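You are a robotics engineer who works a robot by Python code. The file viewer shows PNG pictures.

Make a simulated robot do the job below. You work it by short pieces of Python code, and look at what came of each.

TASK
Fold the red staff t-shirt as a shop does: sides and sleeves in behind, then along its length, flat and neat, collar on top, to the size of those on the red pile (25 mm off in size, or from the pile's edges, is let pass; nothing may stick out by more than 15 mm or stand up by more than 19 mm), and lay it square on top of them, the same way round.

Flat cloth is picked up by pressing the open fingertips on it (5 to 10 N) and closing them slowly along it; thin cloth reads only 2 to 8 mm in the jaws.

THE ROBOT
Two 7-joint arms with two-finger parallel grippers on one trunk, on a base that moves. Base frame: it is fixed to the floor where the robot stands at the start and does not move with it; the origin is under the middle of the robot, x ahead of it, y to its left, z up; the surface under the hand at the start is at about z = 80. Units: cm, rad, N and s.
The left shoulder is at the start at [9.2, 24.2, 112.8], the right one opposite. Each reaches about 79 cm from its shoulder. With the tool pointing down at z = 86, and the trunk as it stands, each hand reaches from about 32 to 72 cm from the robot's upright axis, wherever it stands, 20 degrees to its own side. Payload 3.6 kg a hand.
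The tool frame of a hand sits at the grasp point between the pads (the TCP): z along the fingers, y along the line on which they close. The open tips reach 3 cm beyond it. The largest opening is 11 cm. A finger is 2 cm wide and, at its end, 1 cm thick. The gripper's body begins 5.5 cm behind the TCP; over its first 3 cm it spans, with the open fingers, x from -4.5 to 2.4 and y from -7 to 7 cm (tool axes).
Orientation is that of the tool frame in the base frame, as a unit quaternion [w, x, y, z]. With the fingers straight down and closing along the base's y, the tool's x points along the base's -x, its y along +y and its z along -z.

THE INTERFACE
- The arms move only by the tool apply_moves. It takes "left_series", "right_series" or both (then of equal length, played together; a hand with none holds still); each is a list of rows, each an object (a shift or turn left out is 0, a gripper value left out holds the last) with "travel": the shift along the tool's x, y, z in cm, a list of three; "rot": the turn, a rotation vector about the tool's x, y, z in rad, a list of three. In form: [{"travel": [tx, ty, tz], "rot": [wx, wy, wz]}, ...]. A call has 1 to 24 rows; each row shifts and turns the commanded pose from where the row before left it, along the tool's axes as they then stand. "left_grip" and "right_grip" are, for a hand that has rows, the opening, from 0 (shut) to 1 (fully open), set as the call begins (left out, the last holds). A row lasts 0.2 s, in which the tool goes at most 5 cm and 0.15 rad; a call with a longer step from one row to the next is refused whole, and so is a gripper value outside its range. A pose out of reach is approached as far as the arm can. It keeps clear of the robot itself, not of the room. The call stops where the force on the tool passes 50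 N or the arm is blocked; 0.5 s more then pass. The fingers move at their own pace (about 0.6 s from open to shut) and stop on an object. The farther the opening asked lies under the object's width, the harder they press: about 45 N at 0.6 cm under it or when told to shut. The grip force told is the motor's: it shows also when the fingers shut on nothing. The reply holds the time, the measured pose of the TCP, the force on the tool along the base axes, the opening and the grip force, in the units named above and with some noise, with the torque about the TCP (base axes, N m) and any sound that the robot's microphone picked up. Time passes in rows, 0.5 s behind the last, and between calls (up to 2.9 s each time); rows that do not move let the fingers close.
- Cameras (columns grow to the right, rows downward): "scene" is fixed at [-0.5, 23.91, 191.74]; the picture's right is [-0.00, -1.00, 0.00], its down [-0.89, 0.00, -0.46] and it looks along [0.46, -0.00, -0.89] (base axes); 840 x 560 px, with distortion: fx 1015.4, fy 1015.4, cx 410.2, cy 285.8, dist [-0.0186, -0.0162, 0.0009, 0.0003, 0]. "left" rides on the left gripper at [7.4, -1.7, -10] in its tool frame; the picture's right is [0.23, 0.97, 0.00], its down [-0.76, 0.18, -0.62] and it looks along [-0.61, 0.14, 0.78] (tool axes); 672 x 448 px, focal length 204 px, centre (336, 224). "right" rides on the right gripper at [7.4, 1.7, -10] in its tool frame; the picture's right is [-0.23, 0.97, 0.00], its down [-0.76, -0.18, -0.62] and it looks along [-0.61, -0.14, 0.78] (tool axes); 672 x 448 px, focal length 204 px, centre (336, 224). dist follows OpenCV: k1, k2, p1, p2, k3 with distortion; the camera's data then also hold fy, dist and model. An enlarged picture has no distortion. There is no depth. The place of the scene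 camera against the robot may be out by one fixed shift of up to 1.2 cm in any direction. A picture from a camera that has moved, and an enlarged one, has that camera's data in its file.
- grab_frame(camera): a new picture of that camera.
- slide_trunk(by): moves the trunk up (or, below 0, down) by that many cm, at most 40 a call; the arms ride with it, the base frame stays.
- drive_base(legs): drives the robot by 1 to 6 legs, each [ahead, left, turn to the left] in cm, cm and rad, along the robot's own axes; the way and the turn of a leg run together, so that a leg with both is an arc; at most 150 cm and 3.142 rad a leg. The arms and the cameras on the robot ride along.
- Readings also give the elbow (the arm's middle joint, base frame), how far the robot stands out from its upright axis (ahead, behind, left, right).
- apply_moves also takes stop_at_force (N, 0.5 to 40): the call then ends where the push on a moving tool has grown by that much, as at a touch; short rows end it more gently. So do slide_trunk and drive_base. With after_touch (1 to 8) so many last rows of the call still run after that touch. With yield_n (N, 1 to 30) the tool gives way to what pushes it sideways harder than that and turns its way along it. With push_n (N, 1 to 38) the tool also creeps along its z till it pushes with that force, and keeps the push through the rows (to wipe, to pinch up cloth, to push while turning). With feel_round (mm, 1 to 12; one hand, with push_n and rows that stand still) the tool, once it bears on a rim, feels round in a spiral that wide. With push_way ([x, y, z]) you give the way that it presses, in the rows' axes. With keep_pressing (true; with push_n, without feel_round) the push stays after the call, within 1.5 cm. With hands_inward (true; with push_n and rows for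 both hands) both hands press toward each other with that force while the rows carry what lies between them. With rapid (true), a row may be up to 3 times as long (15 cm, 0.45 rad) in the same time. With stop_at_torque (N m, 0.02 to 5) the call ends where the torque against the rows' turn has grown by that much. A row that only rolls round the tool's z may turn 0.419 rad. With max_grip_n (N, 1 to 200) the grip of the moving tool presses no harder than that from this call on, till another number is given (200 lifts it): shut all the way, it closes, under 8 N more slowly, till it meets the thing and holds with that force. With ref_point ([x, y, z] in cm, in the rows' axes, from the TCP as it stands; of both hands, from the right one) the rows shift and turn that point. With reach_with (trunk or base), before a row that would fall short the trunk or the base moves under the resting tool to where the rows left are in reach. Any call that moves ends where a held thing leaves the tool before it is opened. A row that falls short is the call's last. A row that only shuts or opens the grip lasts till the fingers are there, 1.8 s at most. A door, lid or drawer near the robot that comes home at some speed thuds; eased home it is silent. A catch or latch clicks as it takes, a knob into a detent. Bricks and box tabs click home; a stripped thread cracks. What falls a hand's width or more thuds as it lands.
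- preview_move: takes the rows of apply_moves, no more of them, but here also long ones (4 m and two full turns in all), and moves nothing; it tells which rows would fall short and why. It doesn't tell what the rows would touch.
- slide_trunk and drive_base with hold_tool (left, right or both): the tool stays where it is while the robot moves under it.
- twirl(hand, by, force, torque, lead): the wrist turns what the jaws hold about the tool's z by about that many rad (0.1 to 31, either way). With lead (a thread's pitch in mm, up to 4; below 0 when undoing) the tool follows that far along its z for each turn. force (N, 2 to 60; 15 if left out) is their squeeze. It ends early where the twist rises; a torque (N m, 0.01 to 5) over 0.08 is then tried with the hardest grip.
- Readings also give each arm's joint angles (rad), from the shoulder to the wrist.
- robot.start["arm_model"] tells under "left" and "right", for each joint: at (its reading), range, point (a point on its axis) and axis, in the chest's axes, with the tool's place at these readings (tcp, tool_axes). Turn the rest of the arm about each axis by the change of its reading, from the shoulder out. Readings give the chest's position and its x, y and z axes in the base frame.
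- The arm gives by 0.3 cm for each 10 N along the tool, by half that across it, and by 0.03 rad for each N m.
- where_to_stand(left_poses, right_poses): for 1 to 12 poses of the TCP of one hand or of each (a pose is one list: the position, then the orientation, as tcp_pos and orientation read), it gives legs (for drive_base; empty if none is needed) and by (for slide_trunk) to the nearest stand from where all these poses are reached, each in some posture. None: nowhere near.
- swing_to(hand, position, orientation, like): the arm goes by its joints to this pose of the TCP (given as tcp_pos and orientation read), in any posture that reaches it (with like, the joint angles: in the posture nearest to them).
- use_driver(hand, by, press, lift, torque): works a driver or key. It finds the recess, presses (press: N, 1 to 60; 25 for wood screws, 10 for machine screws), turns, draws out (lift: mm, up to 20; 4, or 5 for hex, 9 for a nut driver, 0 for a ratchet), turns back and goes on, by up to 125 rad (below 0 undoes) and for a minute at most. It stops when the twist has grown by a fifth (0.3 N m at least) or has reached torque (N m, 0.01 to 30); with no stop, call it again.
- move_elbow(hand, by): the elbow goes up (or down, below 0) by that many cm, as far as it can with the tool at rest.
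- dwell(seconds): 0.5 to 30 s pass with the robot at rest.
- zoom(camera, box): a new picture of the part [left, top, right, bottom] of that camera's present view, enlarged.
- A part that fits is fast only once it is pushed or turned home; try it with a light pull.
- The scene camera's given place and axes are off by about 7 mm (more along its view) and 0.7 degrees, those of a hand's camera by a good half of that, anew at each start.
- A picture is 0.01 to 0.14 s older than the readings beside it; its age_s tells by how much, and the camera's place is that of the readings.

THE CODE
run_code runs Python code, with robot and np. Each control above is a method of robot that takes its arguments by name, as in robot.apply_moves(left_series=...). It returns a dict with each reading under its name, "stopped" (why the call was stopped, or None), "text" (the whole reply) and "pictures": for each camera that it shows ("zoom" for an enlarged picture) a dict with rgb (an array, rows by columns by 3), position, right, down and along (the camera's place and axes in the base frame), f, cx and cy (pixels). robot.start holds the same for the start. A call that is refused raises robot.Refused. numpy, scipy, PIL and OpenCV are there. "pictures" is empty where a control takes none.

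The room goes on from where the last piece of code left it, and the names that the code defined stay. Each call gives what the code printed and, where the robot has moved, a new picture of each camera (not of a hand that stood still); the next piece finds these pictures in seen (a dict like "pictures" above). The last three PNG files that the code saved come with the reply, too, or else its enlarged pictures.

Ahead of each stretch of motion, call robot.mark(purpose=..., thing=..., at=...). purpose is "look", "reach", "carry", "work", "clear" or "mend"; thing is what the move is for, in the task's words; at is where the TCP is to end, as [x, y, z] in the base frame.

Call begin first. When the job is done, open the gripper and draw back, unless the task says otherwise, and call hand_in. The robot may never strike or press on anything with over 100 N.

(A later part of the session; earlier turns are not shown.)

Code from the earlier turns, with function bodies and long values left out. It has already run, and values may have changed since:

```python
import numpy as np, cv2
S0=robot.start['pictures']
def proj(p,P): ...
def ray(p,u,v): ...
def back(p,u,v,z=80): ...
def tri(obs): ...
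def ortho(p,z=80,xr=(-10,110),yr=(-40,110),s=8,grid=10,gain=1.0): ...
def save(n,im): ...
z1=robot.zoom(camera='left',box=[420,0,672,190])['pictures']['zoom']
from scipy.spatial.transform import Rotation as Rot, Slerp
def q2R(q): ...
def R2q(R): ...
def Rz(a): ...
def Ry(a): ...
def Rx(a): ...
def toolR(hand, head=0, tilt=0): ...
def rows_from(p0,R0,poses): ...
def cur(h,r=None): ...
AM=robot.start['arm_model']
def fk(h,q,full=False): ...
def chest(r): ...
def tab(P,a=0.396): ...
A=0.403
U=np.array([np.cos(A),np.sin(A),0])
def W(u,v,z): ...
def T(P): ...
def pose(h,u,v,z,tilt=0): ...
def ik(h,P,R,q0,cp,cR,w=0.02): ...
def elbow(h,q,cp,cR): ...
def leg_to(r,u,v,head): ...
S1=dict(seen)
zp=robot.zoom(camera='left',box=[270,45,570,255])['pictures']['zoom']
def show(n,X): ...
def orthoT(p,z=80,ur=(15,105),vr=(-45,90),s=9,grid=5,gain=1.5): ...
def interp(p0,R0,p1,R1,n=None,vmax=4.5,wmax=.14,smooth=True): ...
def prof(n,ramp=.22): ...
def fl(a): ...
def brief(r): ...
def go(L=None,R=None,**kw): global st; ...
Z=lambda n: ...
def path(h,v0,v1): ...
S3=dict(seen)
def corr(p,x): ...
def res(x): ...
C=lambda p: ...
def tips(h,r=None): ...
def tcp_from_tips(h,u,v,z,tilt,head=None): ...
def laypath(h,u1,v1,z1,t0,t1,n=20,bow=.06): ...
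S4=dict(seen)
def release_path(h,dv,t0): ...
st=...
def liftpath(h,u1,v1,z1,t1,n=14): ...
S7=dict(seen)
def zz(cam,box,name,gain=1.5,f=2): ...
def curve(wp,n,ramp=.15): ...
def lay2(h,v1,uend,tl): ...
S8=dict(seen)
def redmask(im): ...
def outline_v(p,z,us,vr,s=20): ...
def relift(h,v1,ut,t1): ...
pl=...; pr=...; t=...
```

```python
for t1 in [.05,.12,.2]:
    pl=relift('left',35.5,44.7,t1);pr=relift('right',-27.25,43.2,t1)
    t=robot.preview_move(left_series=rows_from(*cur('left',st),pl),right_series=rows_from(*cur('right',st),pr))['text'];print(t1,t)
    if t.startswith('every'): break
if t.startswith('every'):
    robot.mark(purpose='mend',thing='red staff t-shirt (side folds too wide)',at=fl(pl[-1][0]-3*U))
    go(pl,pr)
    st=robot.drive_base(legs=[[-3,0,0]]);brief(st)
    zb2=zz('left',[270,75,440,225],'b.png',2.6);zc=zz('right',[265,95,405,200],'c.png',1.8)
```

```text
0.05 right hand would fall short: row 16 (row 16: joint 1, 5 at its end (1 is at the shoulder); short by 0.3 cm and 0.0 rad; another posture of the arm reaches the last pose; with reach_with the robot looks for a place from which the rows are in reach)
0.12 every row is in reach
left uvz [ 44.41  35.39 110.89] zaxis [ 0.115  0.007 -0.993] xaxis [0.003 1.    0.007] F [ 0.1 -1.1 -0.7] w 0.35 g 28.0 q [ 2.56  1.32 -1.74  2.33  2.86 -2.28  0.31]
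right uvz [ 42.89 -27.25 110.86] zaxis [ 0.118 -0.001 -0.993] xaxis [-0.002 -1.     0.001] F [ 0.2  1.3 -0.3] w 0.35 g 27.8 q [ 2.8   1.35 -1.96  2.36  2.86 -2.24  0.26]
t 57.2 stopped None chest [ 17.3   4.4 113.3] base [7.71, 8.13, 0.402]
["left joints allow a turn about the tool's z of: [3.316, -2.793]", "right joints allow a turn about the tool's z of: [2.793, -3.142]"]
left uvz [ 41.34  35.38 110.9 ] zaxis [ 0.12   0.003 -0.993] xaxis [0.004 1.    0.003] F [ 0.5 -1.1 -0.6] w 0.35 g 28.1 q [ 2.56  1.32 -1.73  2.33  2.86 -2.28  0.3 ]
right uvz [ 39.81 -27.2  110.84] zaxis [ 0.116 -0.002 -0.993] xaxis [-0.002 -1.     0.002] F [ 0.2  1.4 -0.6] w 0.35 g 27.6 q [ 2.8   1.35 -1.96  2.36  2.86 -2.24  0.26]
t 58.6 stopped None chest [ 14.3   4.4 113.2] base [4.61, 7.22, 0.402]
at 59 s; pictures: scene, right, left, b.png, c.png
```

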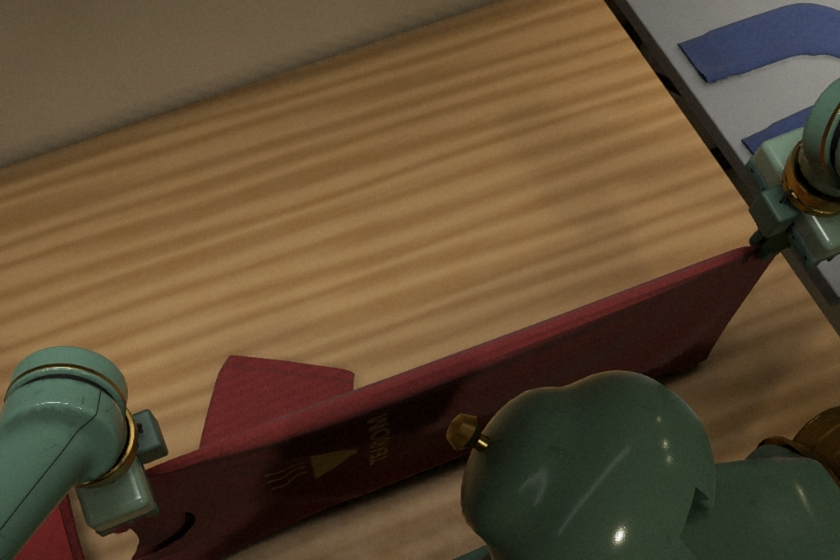

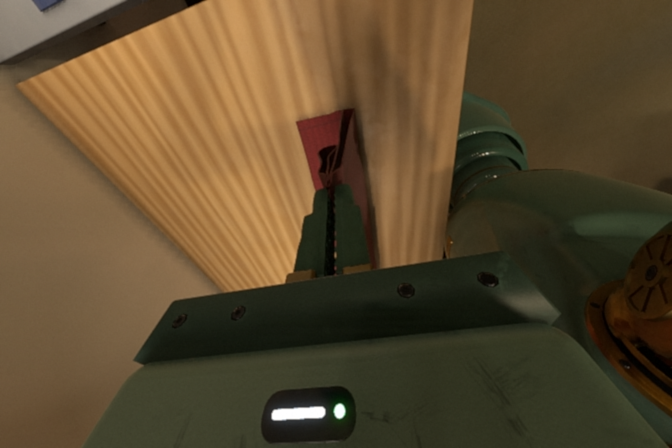

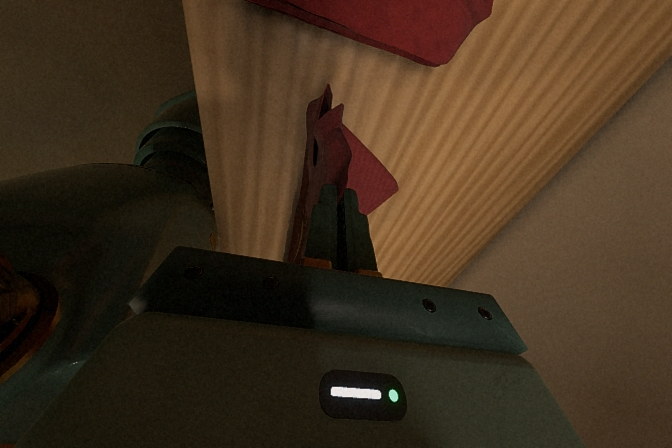

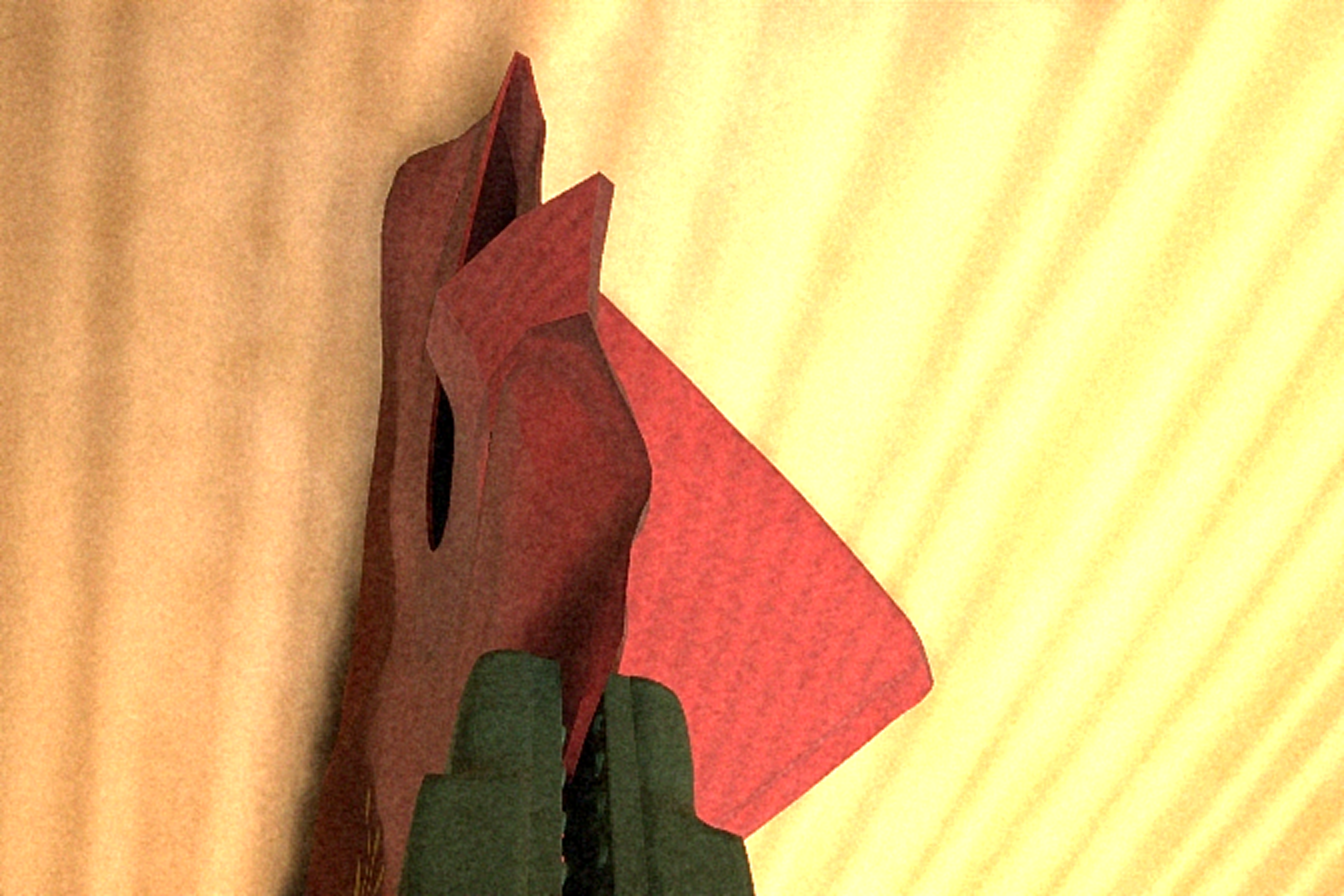

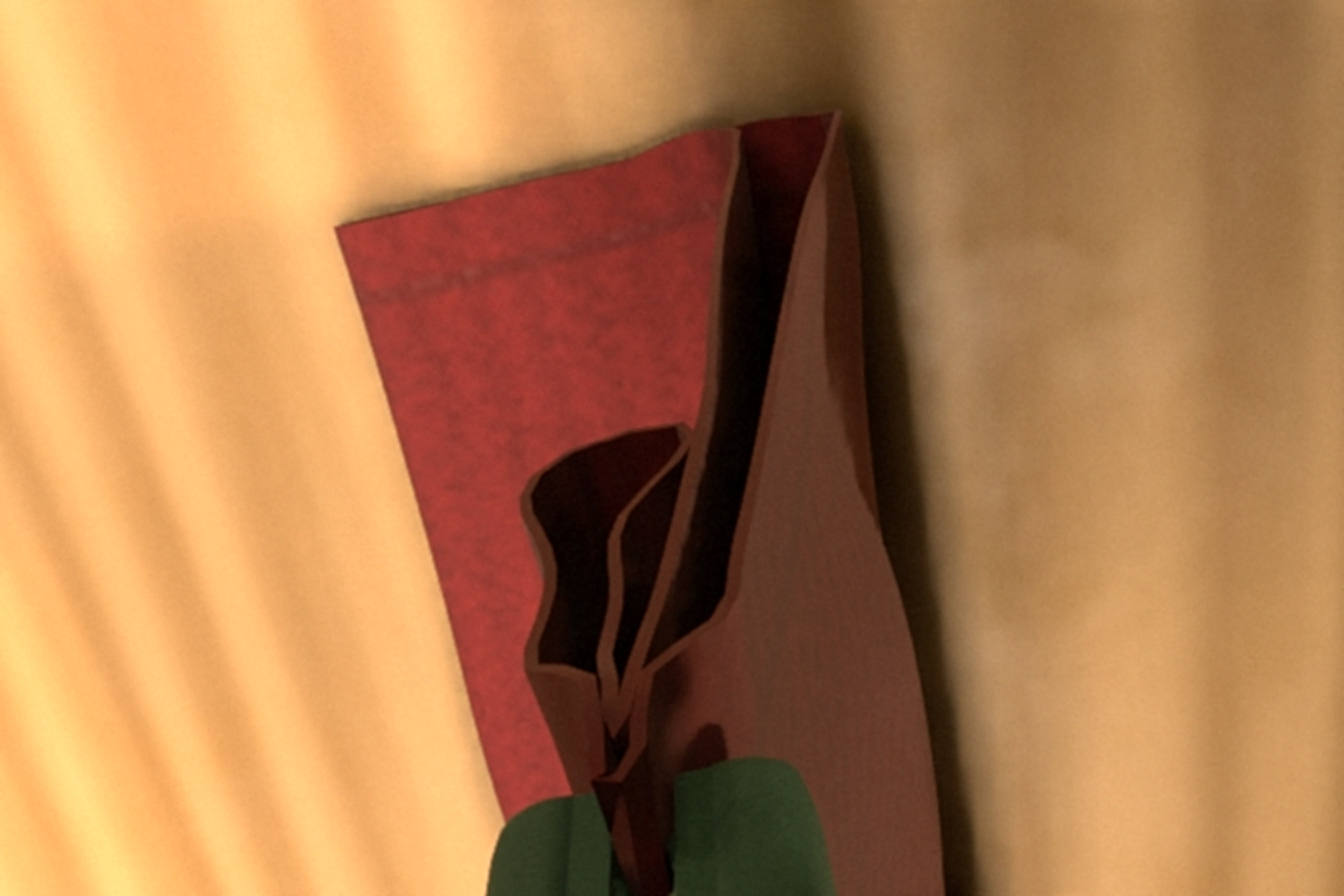

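```python
S9=dict(seen)
show('flap1 end hem',back(zc,336/2,227/2,80.7))
for z in [81,82,83]: show('outer bend hem',back(zc,838/2,112/2,z));show('inner bend',back(zc,738/2,127/2,z));show('bend shoulder',back(zb2,400/2,165/2,z))
show('sleeve1 tip scene',back(C(S9['scene']),231,355.5,80.8));show('sleeve1 low corner',back(C(S9['scene']),354,373,80.8));show('sleeve1 tip left',back(zb2,933/2,685/2,80.8))
show('orig sleeve tip',back(C(S1['scene']),140,135.5,80.7));show('orig low corner',back(C(S1['scene']),254,148,80.7));show('orig armpit',back(C(S1['scene']),252,181,80.7))
show('collar near',back(C(S1['scene']),109,484,80.7));show('collar far',back(C(S1['scene']),74,369,80.7))
print(tips('left'),tips('right'))
```

```text
flap1 end hem [ 50.85 -27.89  80.7 ]
outer bend hem [ 39.86 -27.81  81.  ]
inner bend [ 41.88 -27.97  81.  ]
bend shoulder [39.98 36.47 81.  ]
outer bend hem [ 39.78 -27.98  82.  ]
inner bend [ 41.75 -28.14  82.  ]
bend shoulder [39.94 36.63 82.  ]
outer bend hem [ 39.71 -28.15  83.  ]
inner bend [ 41.63 -28.3   83.  ]
bend shoulder [39.9  36.78 83.  ]
sleeve1 tip scene [63.15 23.21 80.8 ]
sleeve1 low corner [55.16 10.52 80.8 ]
sleeve1 tip left [62.89 23.04 80.8 ]
orig sleeve tip [98.96 24.12 80.7 ]
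orig low corner [90.79 10.65 80.7 ]
orig armpit [85.89 12.64 80.7 ]
collar near [53.65 41.   80.7 ]
collar far [69.03 41.05 80.7 ]
[ 41.69840377  35.39043278 107.92173798] [ 40.16009354 -27.20911659 107.86037393]
at 59 s; pictures: none, as the robot has not moved
```

```python
def lay3(h,v1,o,tl=-.38):
    a=tips(h); z0=80.5
    wp=[(a[0],a[1],a[2],.12),(40.5+o,v1,z0+24.3,.1),(43.2+o,v1,z0+21.3,.05),(49+o,v1,z0+15.9,-.03),(53.8+o,v1,z0+10.4,-.1),(57.5+o,v1,z0+7.4,tl*.55),(61.1+o,v1,z0+4.2,tl*.8),(64.5+o,v1,z0+1.35,tl)]
    return [tcp_from_tips(h,*w) for w in curve(wp,22)]
pl=lay3('left',35.45,1.6);pr=lay3('right',-27.25,0)
t=robot.preview_move(left_series=rows_from(*cur('left',st),pl),right_series=rows_from(*cur('right',st),pr))['text'];print(t)
if t.startswith('every'):
    robot.mark(purpose='work',thing='red staff t-shirt (fold far side and sleeve in behind)',at=fl(pl[-1][0]))
    go(pl,pr)
    save('c.png',orthoT(C(st['pictures']['scene']),z=81.1,ur=(30,85),vr=(-40,50),s=14,gain=1.8))
    zc=zz('right',[305,60,605,230],'a.png',1.6)
```

```text
every row is in reach
left uvz [67.17 35.41 84.58] zaxis [-0.373  0.001 -0.928] xaxis [-0.     1.     0.001] F [-0.2 -1.1 -0.5] w 0.35 g 27.9 q [ 1.65  0.38 -1.8   0.56  2.53 -2.11 -0.68]
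right uvz [ 65.57 -27.27  84.68] zaxis [-0.365 -0.    -0.931] xaxis [-0.001 -1.     0.001] F [-0.2  1.2  0.1] w 0.35 g 27.7 q [ 1.71  0.48 -1.9   0.77  2.56 -2.01 -0.65]
t 64.8 stopped None chest [ 14.2   4.4 113.2] base [4.61, 7.22, 0.402]
["left joints allow a turn about the tool's z of: [2.443, -3.84]", "right joints allow a turn about the tool's z of: [3.84, -2.618]"]
Traceback (most recent call last):
  File "code37", line 11, in <module>
    save('c.png',orthoT(C(st['pictures']['scene']),z=81.1,ur=(30,85),vr=(-40,50),s=14,gain=1.8))
                          ~~~~~~~~~~~~~~^^^^^^^^^
KeyError: 'scene'
at 65 s; pictures: scene, right, left
```

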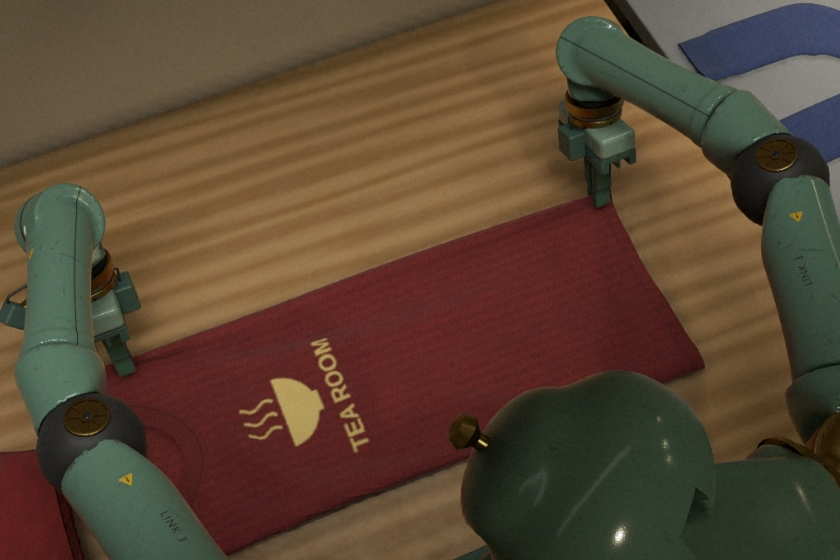

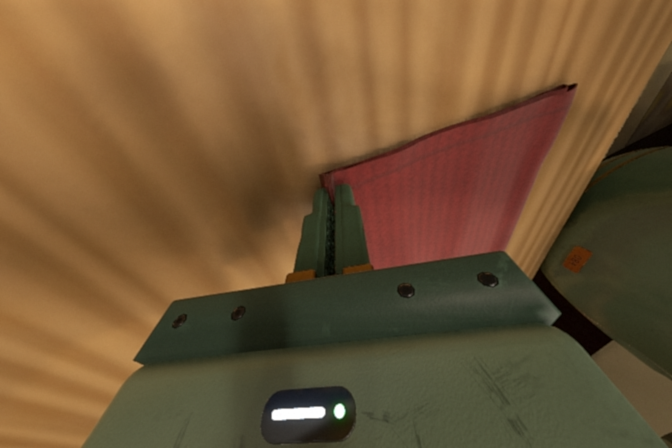

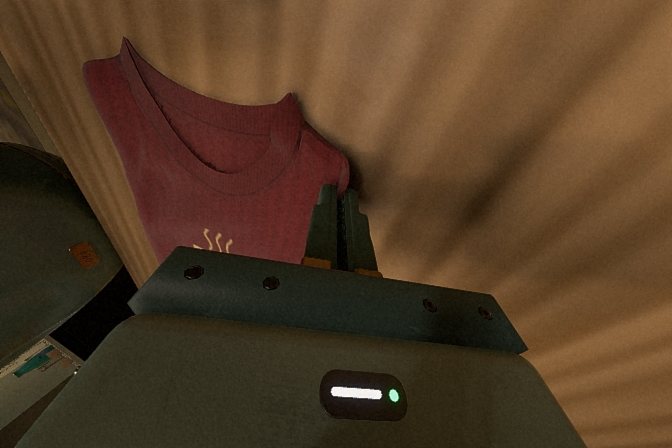

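```python
S10=dict(seen)
save('c.png',orthoT(C(S10['scene']),z=81.1,ur=(30,85),vr=(-40,50),s=14,gain=1.8))
zc=zz('right',[405,60,605,190],'a.png',1.6);zb=zz('left',[60,20,360,220],'b.png',2.5)
for z in [81.0,81.4]:
    show('near corner shoulder',back(S10['left'],83,63,z));show('near corner hem',back(S10['right'],577,84,z))
print(tips('left'),tips('right'))
```

```text
near corner shoulder [39.59 37.38 81.  ]
near corner hem [ 39.01 -27.73  81.  ]
near corner shoulder [40.46 37.54 81.4 ]
near corner hem [ 39.85 -27.93  81.4 ]
[66.05201686 35.41722928 81.79605694] [ 64.47384065 -27.2704241   81.8867903 ]
at 65 s; pictures: c.png, a.png, b.png
```

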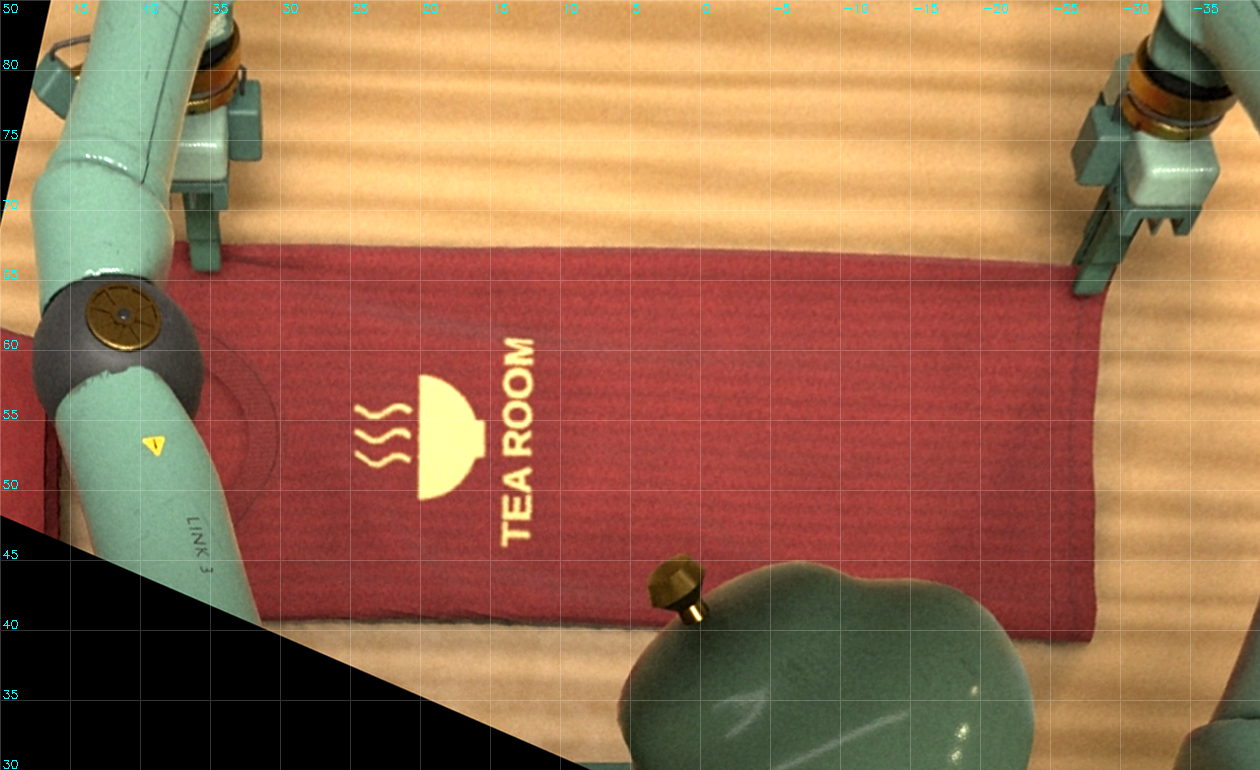

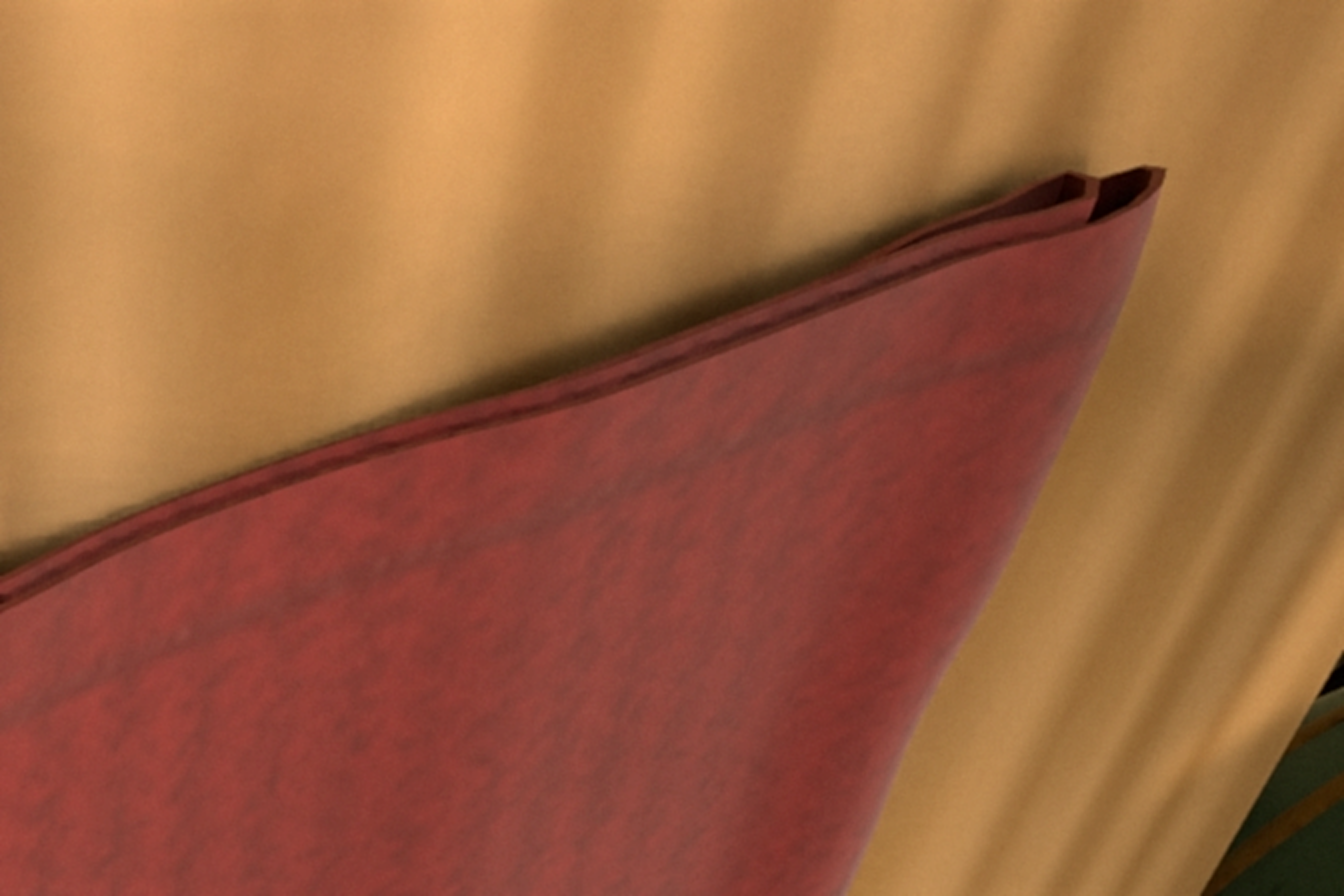

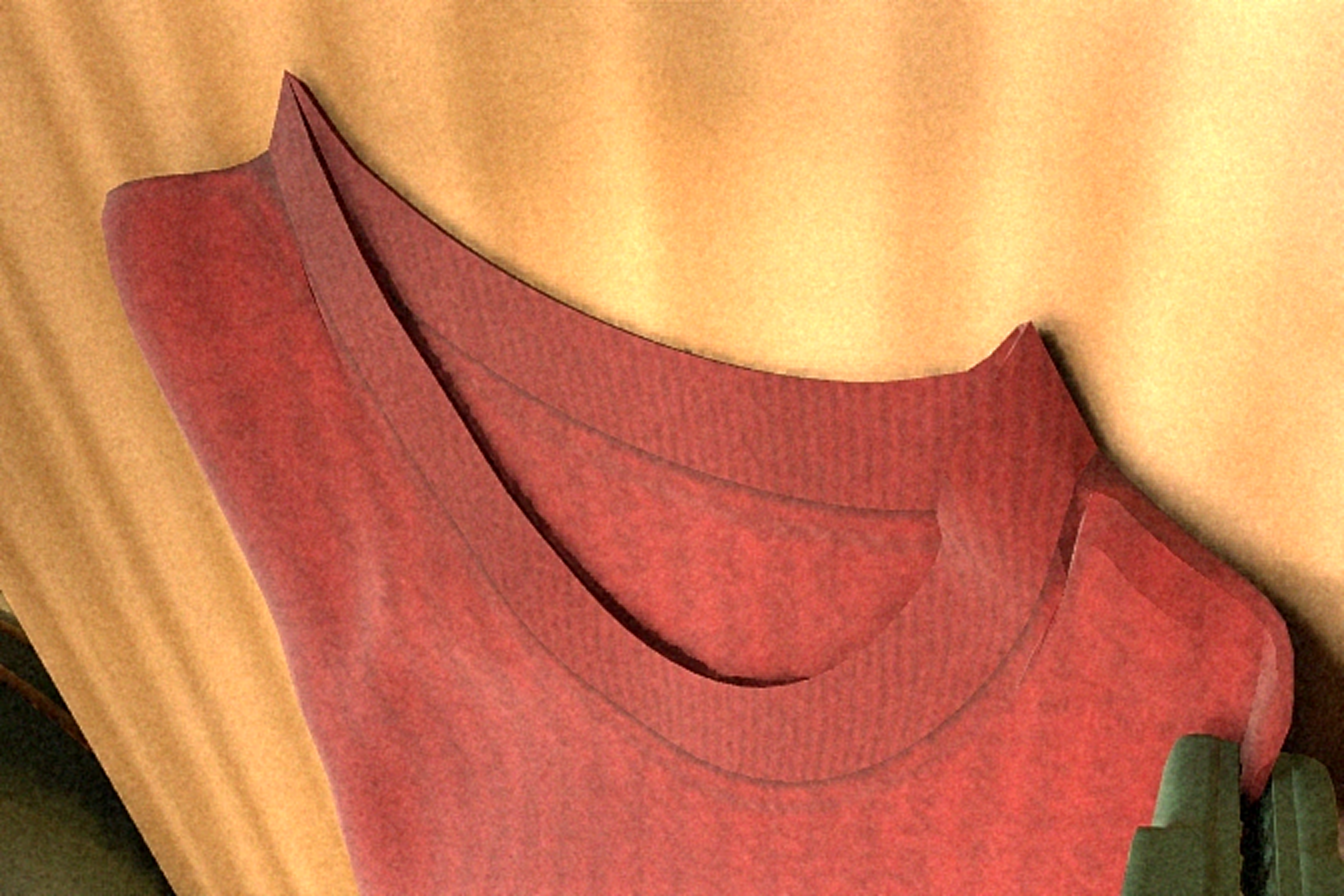

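```python
p=S1['left']
save('a.png',cv2.resize(np.clip(255*(p['rgb']/255.)**.45*1.2,0,255).astype(np.uint8),None,fx=2,fy=2,interpolation=cv2.INTER_CUBIC))
show('table corner',back(p,627,114,80.45));show('table left edge',back(p,475,264,80.45))
for uv in [(463,58),(488,0)]: show('floor line',back(p,*uv,0))
for uv in [(525,320),(672,205),(600,262)]:
    o,d=ray(p,*uv); t=(101-o@U)/(d@U); show('on wall',o+t*d)
p=S0['left']
for uv in [(594,265),(654,310),(672,180),(672,300)]:
    o,d=ray(p,*uv); t=(101-o@U)/(d@U); show('L0 on wall',o+t*d)
r=robot.grab_frame(camera='right')['pictures']['right']
save('b.png',cv2.resize(np.clip(255*(S4['right']['rgb']/255.)**.45*1.2,0,255).astype(np.uint8),None,fx=2,fy=2,interpolation=cv2.INTER_CUBIC))
save('c.png',cv2.resize(np.clip(255*(S3['right']['rgb']/255.)**.45*1.2,0,255).astype(np.uint8),None,fx=2,fy=2,interpolation=cv2.INTER_CUBIC))
```

```text
table corner [23.21 98.35 80.45]
table left edge [66.81 97.23 80.45]
floor line [ 13.42 101.26   0.  ]
floor line [ -5.32 100.35   0.  ]
on wall [101.   150.41  76.06]
on wall [ 101.    724.71 -210.42]
on wall [101.   264.96  19.25]
L0 on wall [101.    96.38  81.3 ]
L0 on wall [101.    96.99  96.03]
L0 on wall [101.   156.68  45.18]
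L0 on wall [101.   103.2   93.93]
at 65 s; pictures: a.png, b.png, c.png
```

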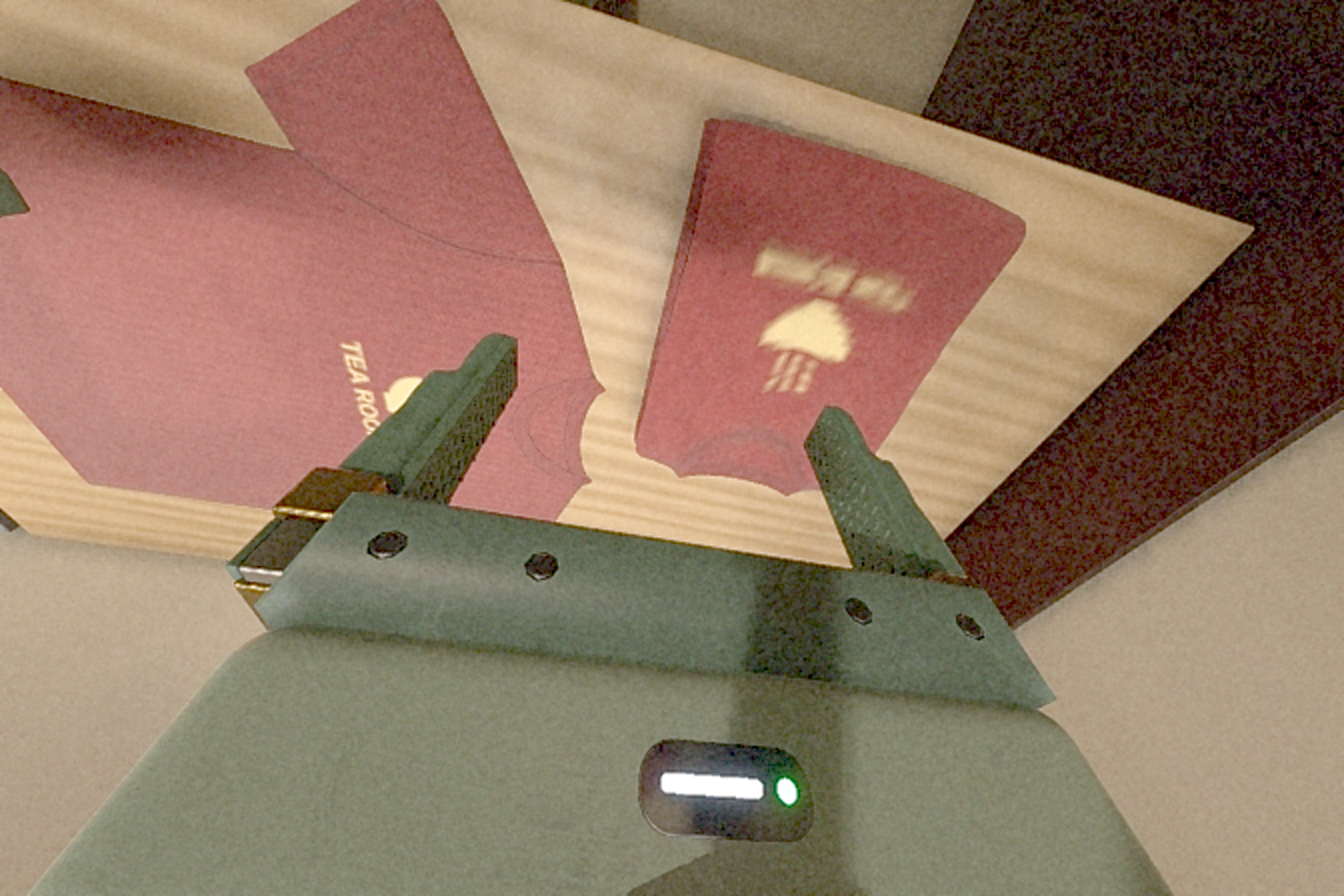

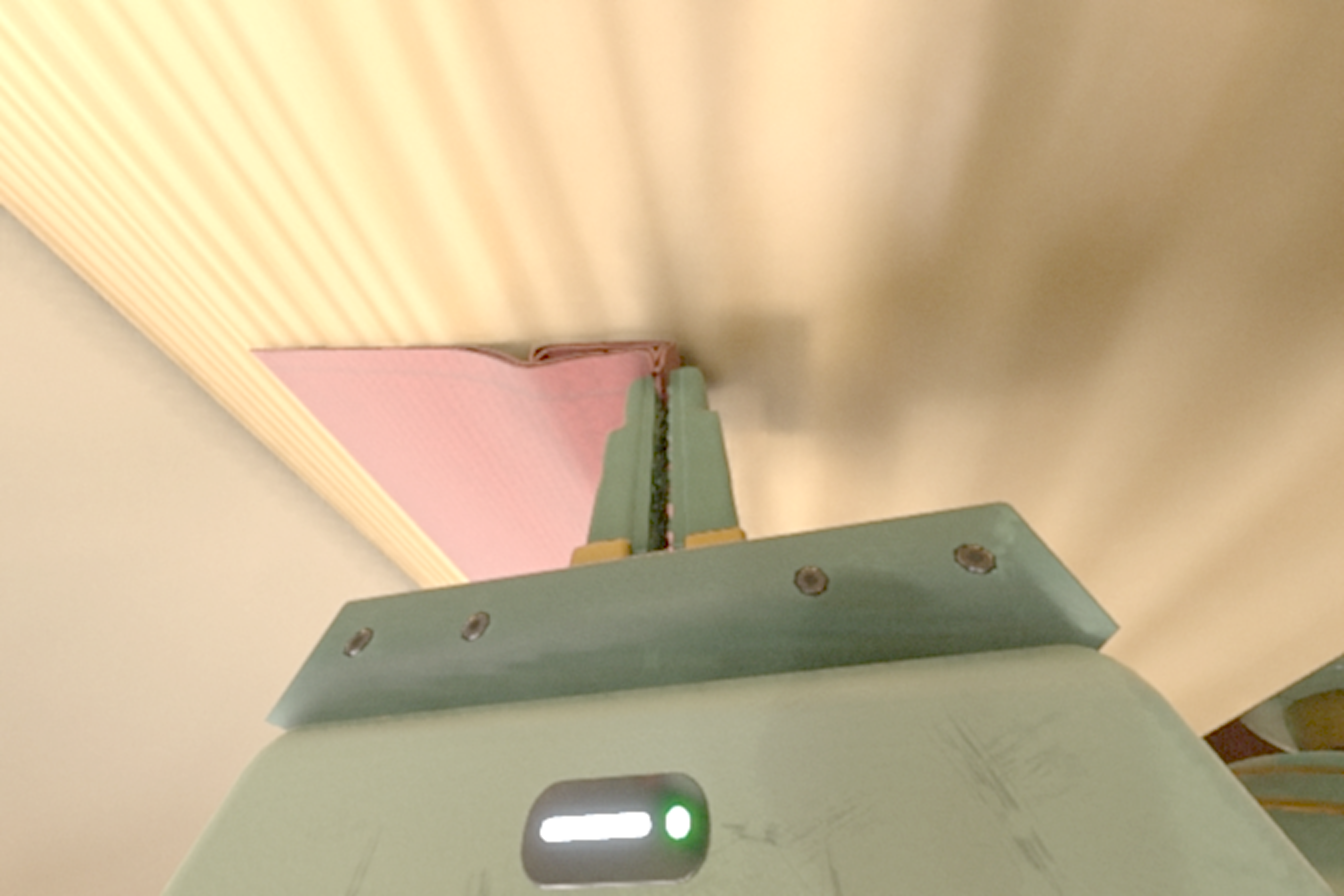

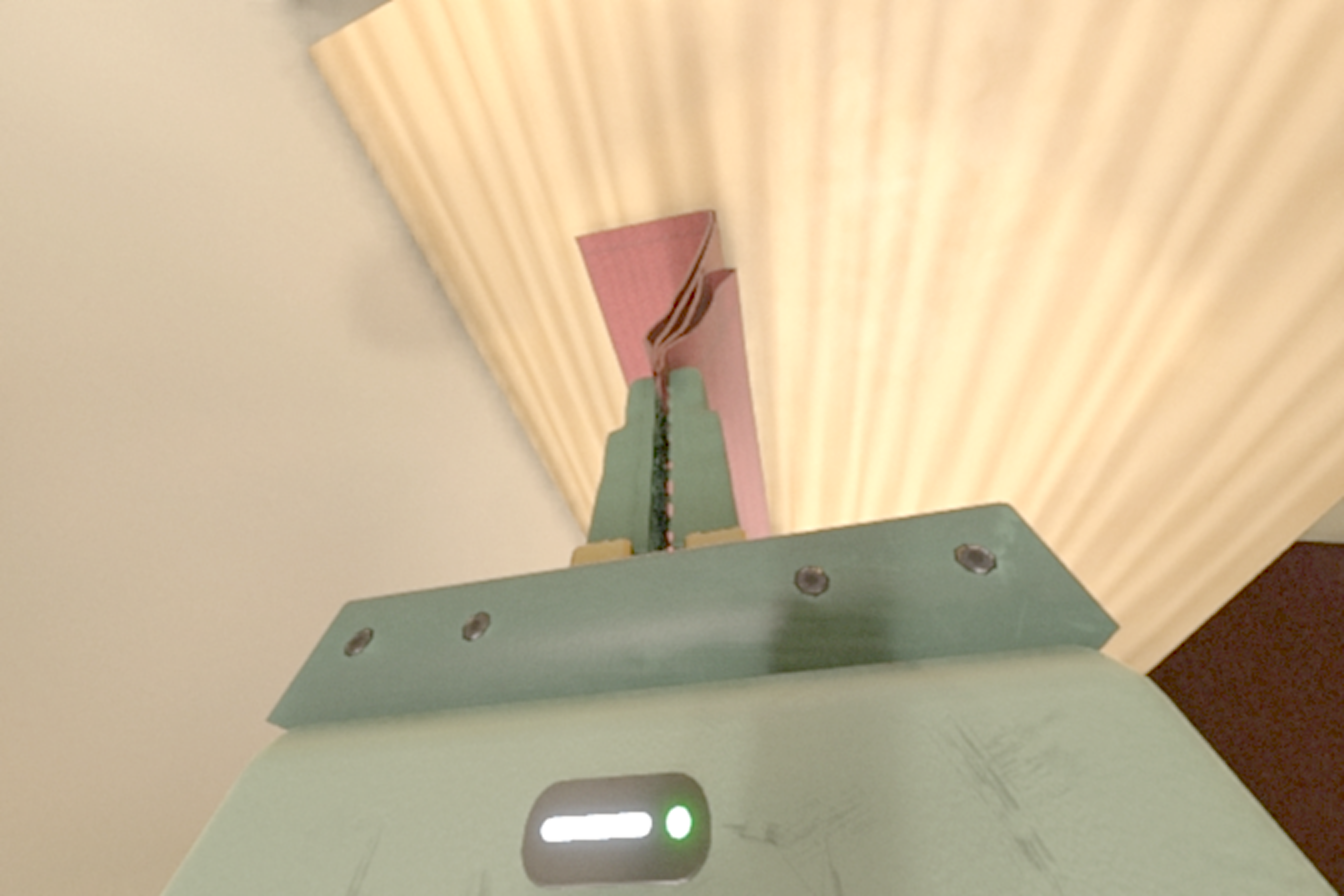

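```python
pl=release_path('left',-.4,-.37);pr=release_path('right',.4,-.37)
pl+=interp(*pl[-1],W(55,27,93),toolR('left',A+.5,0),n=6);pr+=interp(*pr[-1],W(60,-19,93),toolR('right',A+.5,0),n=6)
t=robot.preview_move(left_series=rows_from(*cur('left',st),pl),right_series=rows_from(*cur('right',st),pr))['text'];print(t)
if t.startswith('every'):
    robot.mark(purpose='clear',thing='red staff t-shirt',at=fl(pl[-1][0]))
    go(pl,pr,left_grip=4.2/11,right_grip=4.2/11)
print(st['left_elbow'],st['right_elbow'])
```

```text
every row is in reach
left uvz [55.08 27.04 93.03] zaxis [ 0.003  0.    -1.   ] xaxis [-0.482  0.876 -0.001] F [ 0.2  0.2 -0.4] w 4.25 g 0.0 q [ 2.    0.86 -1.89  1.94  2.16 -1.66  0.48]
right uvz [ 60.08 -19.    93.06] zaxis [-0.001 -0.001 -1.   ] xaxis [ 0.475 -0.88   0.001] F [0.  0.3 0.4] w 4.25 g 0.0 q [ 1.92  0.78 -1.79  1.7   2.19 -1.73 -0.63]
t 68.7 stopped None chest [ 14.3   4.4 113.2] base [4.61, 7.22, 0.402]
["left joints allow a turn about the tool's z of: [4.189, -2.793]", "right joints allow a turn about the tool's z of: [4.014, -2.967]"]
[15.61, 61.3, 117.1] [52.49, -20.69, 115.7]
at 69 s; pictures: scene, right, left
```

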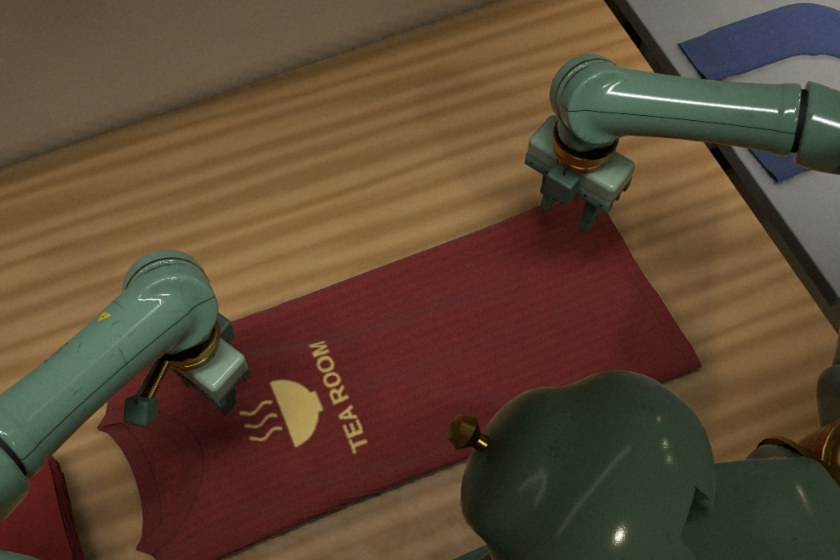

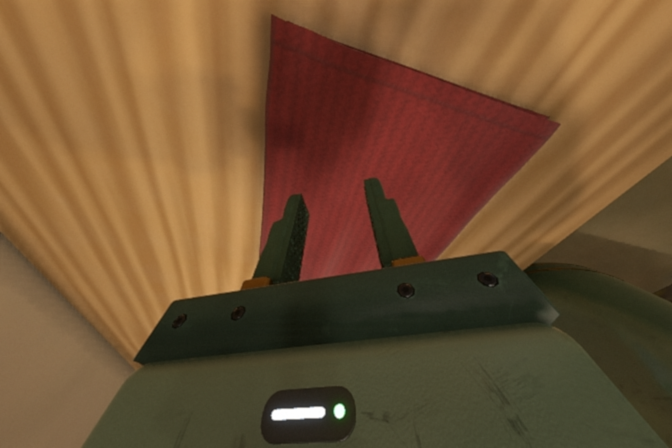

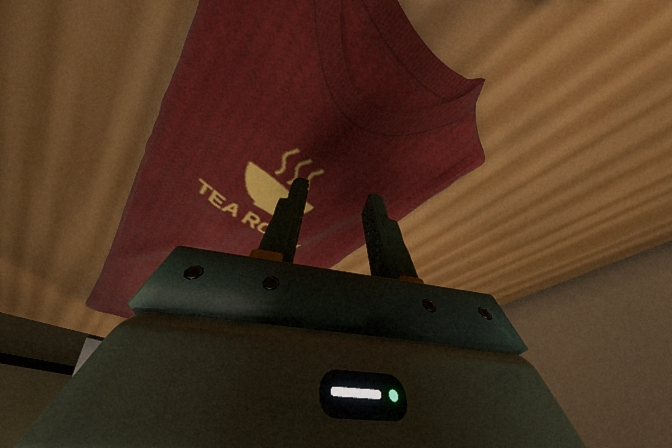

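```python
S11=dict(seen)
save('c.png',orthoT(C(S11['scene']),z=81.1,ur=(30,85),vr=(-40,50),s=14,gain=1.8))
a=orthoT(S11['left'],z=81.1,ur=(33,75),vr=(-5,45),s=14,gain=2.);b=orthoT(S11['right'],z=81.1,ur=(33,75),vr=(-35,0),s=14)
save('b.png',np.hstack([a,b]))
def track(h,q,poses,cp,cR,sub=2):
    lo,hi=np.array(AM[h]['range']).T; q=np.array(q,float); out=[];errs=[]
    for P,R in poses:
        Pc=cR.T@(P-cp);Rc=cR.T@R
        for it in range(12):
            p,r,pts,ax=fk(h,q,True)
            e=np.r_[Pc-p,20*Rot.from_matrix(Rc@r.T).as_rotvec()]
            if np.linalg.norm(e)<.02: break
            J=np.vstack([np.cross(ax,p-pts).T,20*ax.T])
            free=np.ones(7,bool)
            for k in range(3):
                Jf=J*free; dq=Jf.T@np.linalg.solve(Jf@Jf.T+.5*np.eye(6),e)
                m=np.abs(dq).max()
                if m>.12: dq*=.12/m
                bad=((q+dq>hi)|(q+dq<lo))&free
                if not bad.any(): break
                free&=~bad
            q=np.clip(q+dq,lo,hi)
        out.append(q.copy());errs.append(np.linalg.norm(e))
    return np.array(out),np.array(errs)
cp,cR=chest(st)
for h,q0,pp in [('left',[1.65,0.38,-1.8,0.56,2.53,-2.11,-0.68],pl),('right',[1.71,0.48,-1.9,0.77,2.56,-2.01,-0.65],pr)]:
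    Q,E=track(h,q0,pp,cp,cR);print(np.round(Q[-1],2),np.round(st[h+'_joint angles'],2),np.round(elbow(h,Q[-1],cp,cR),1),st[h+'_elbow'],E.max())
for uv in [(300,5),(318,5)]: show('dark thing under table edge',back(S1['left'],*uv,z=15))
```

```text
[ 2.03  0.85 -1.93  1.94  2.16 -1.63  0.47] [ 2.    0.86 -1.89  1.94  2.16 -1.66  0.48] [ 15.8  61.2 117.7] [15.61, 61.3, 117.1] 0.014095088859438434
[ 1.92  0.78 -1.8   1.7   2.18 -1.72 -0.64] [ 1.92  0.78 -1.79  1.7   2.19 -1.73 -0.63] [ 52.5 -20.8 115.8] [52.49, -20.69, 115.7] 0.015672844253624977
dark thing under table edge [14.36 27.29 15.  ]
dark thing under table edge [12.95 33.71 15.  ]
at 69 s; pictures: c.png, b.png
```

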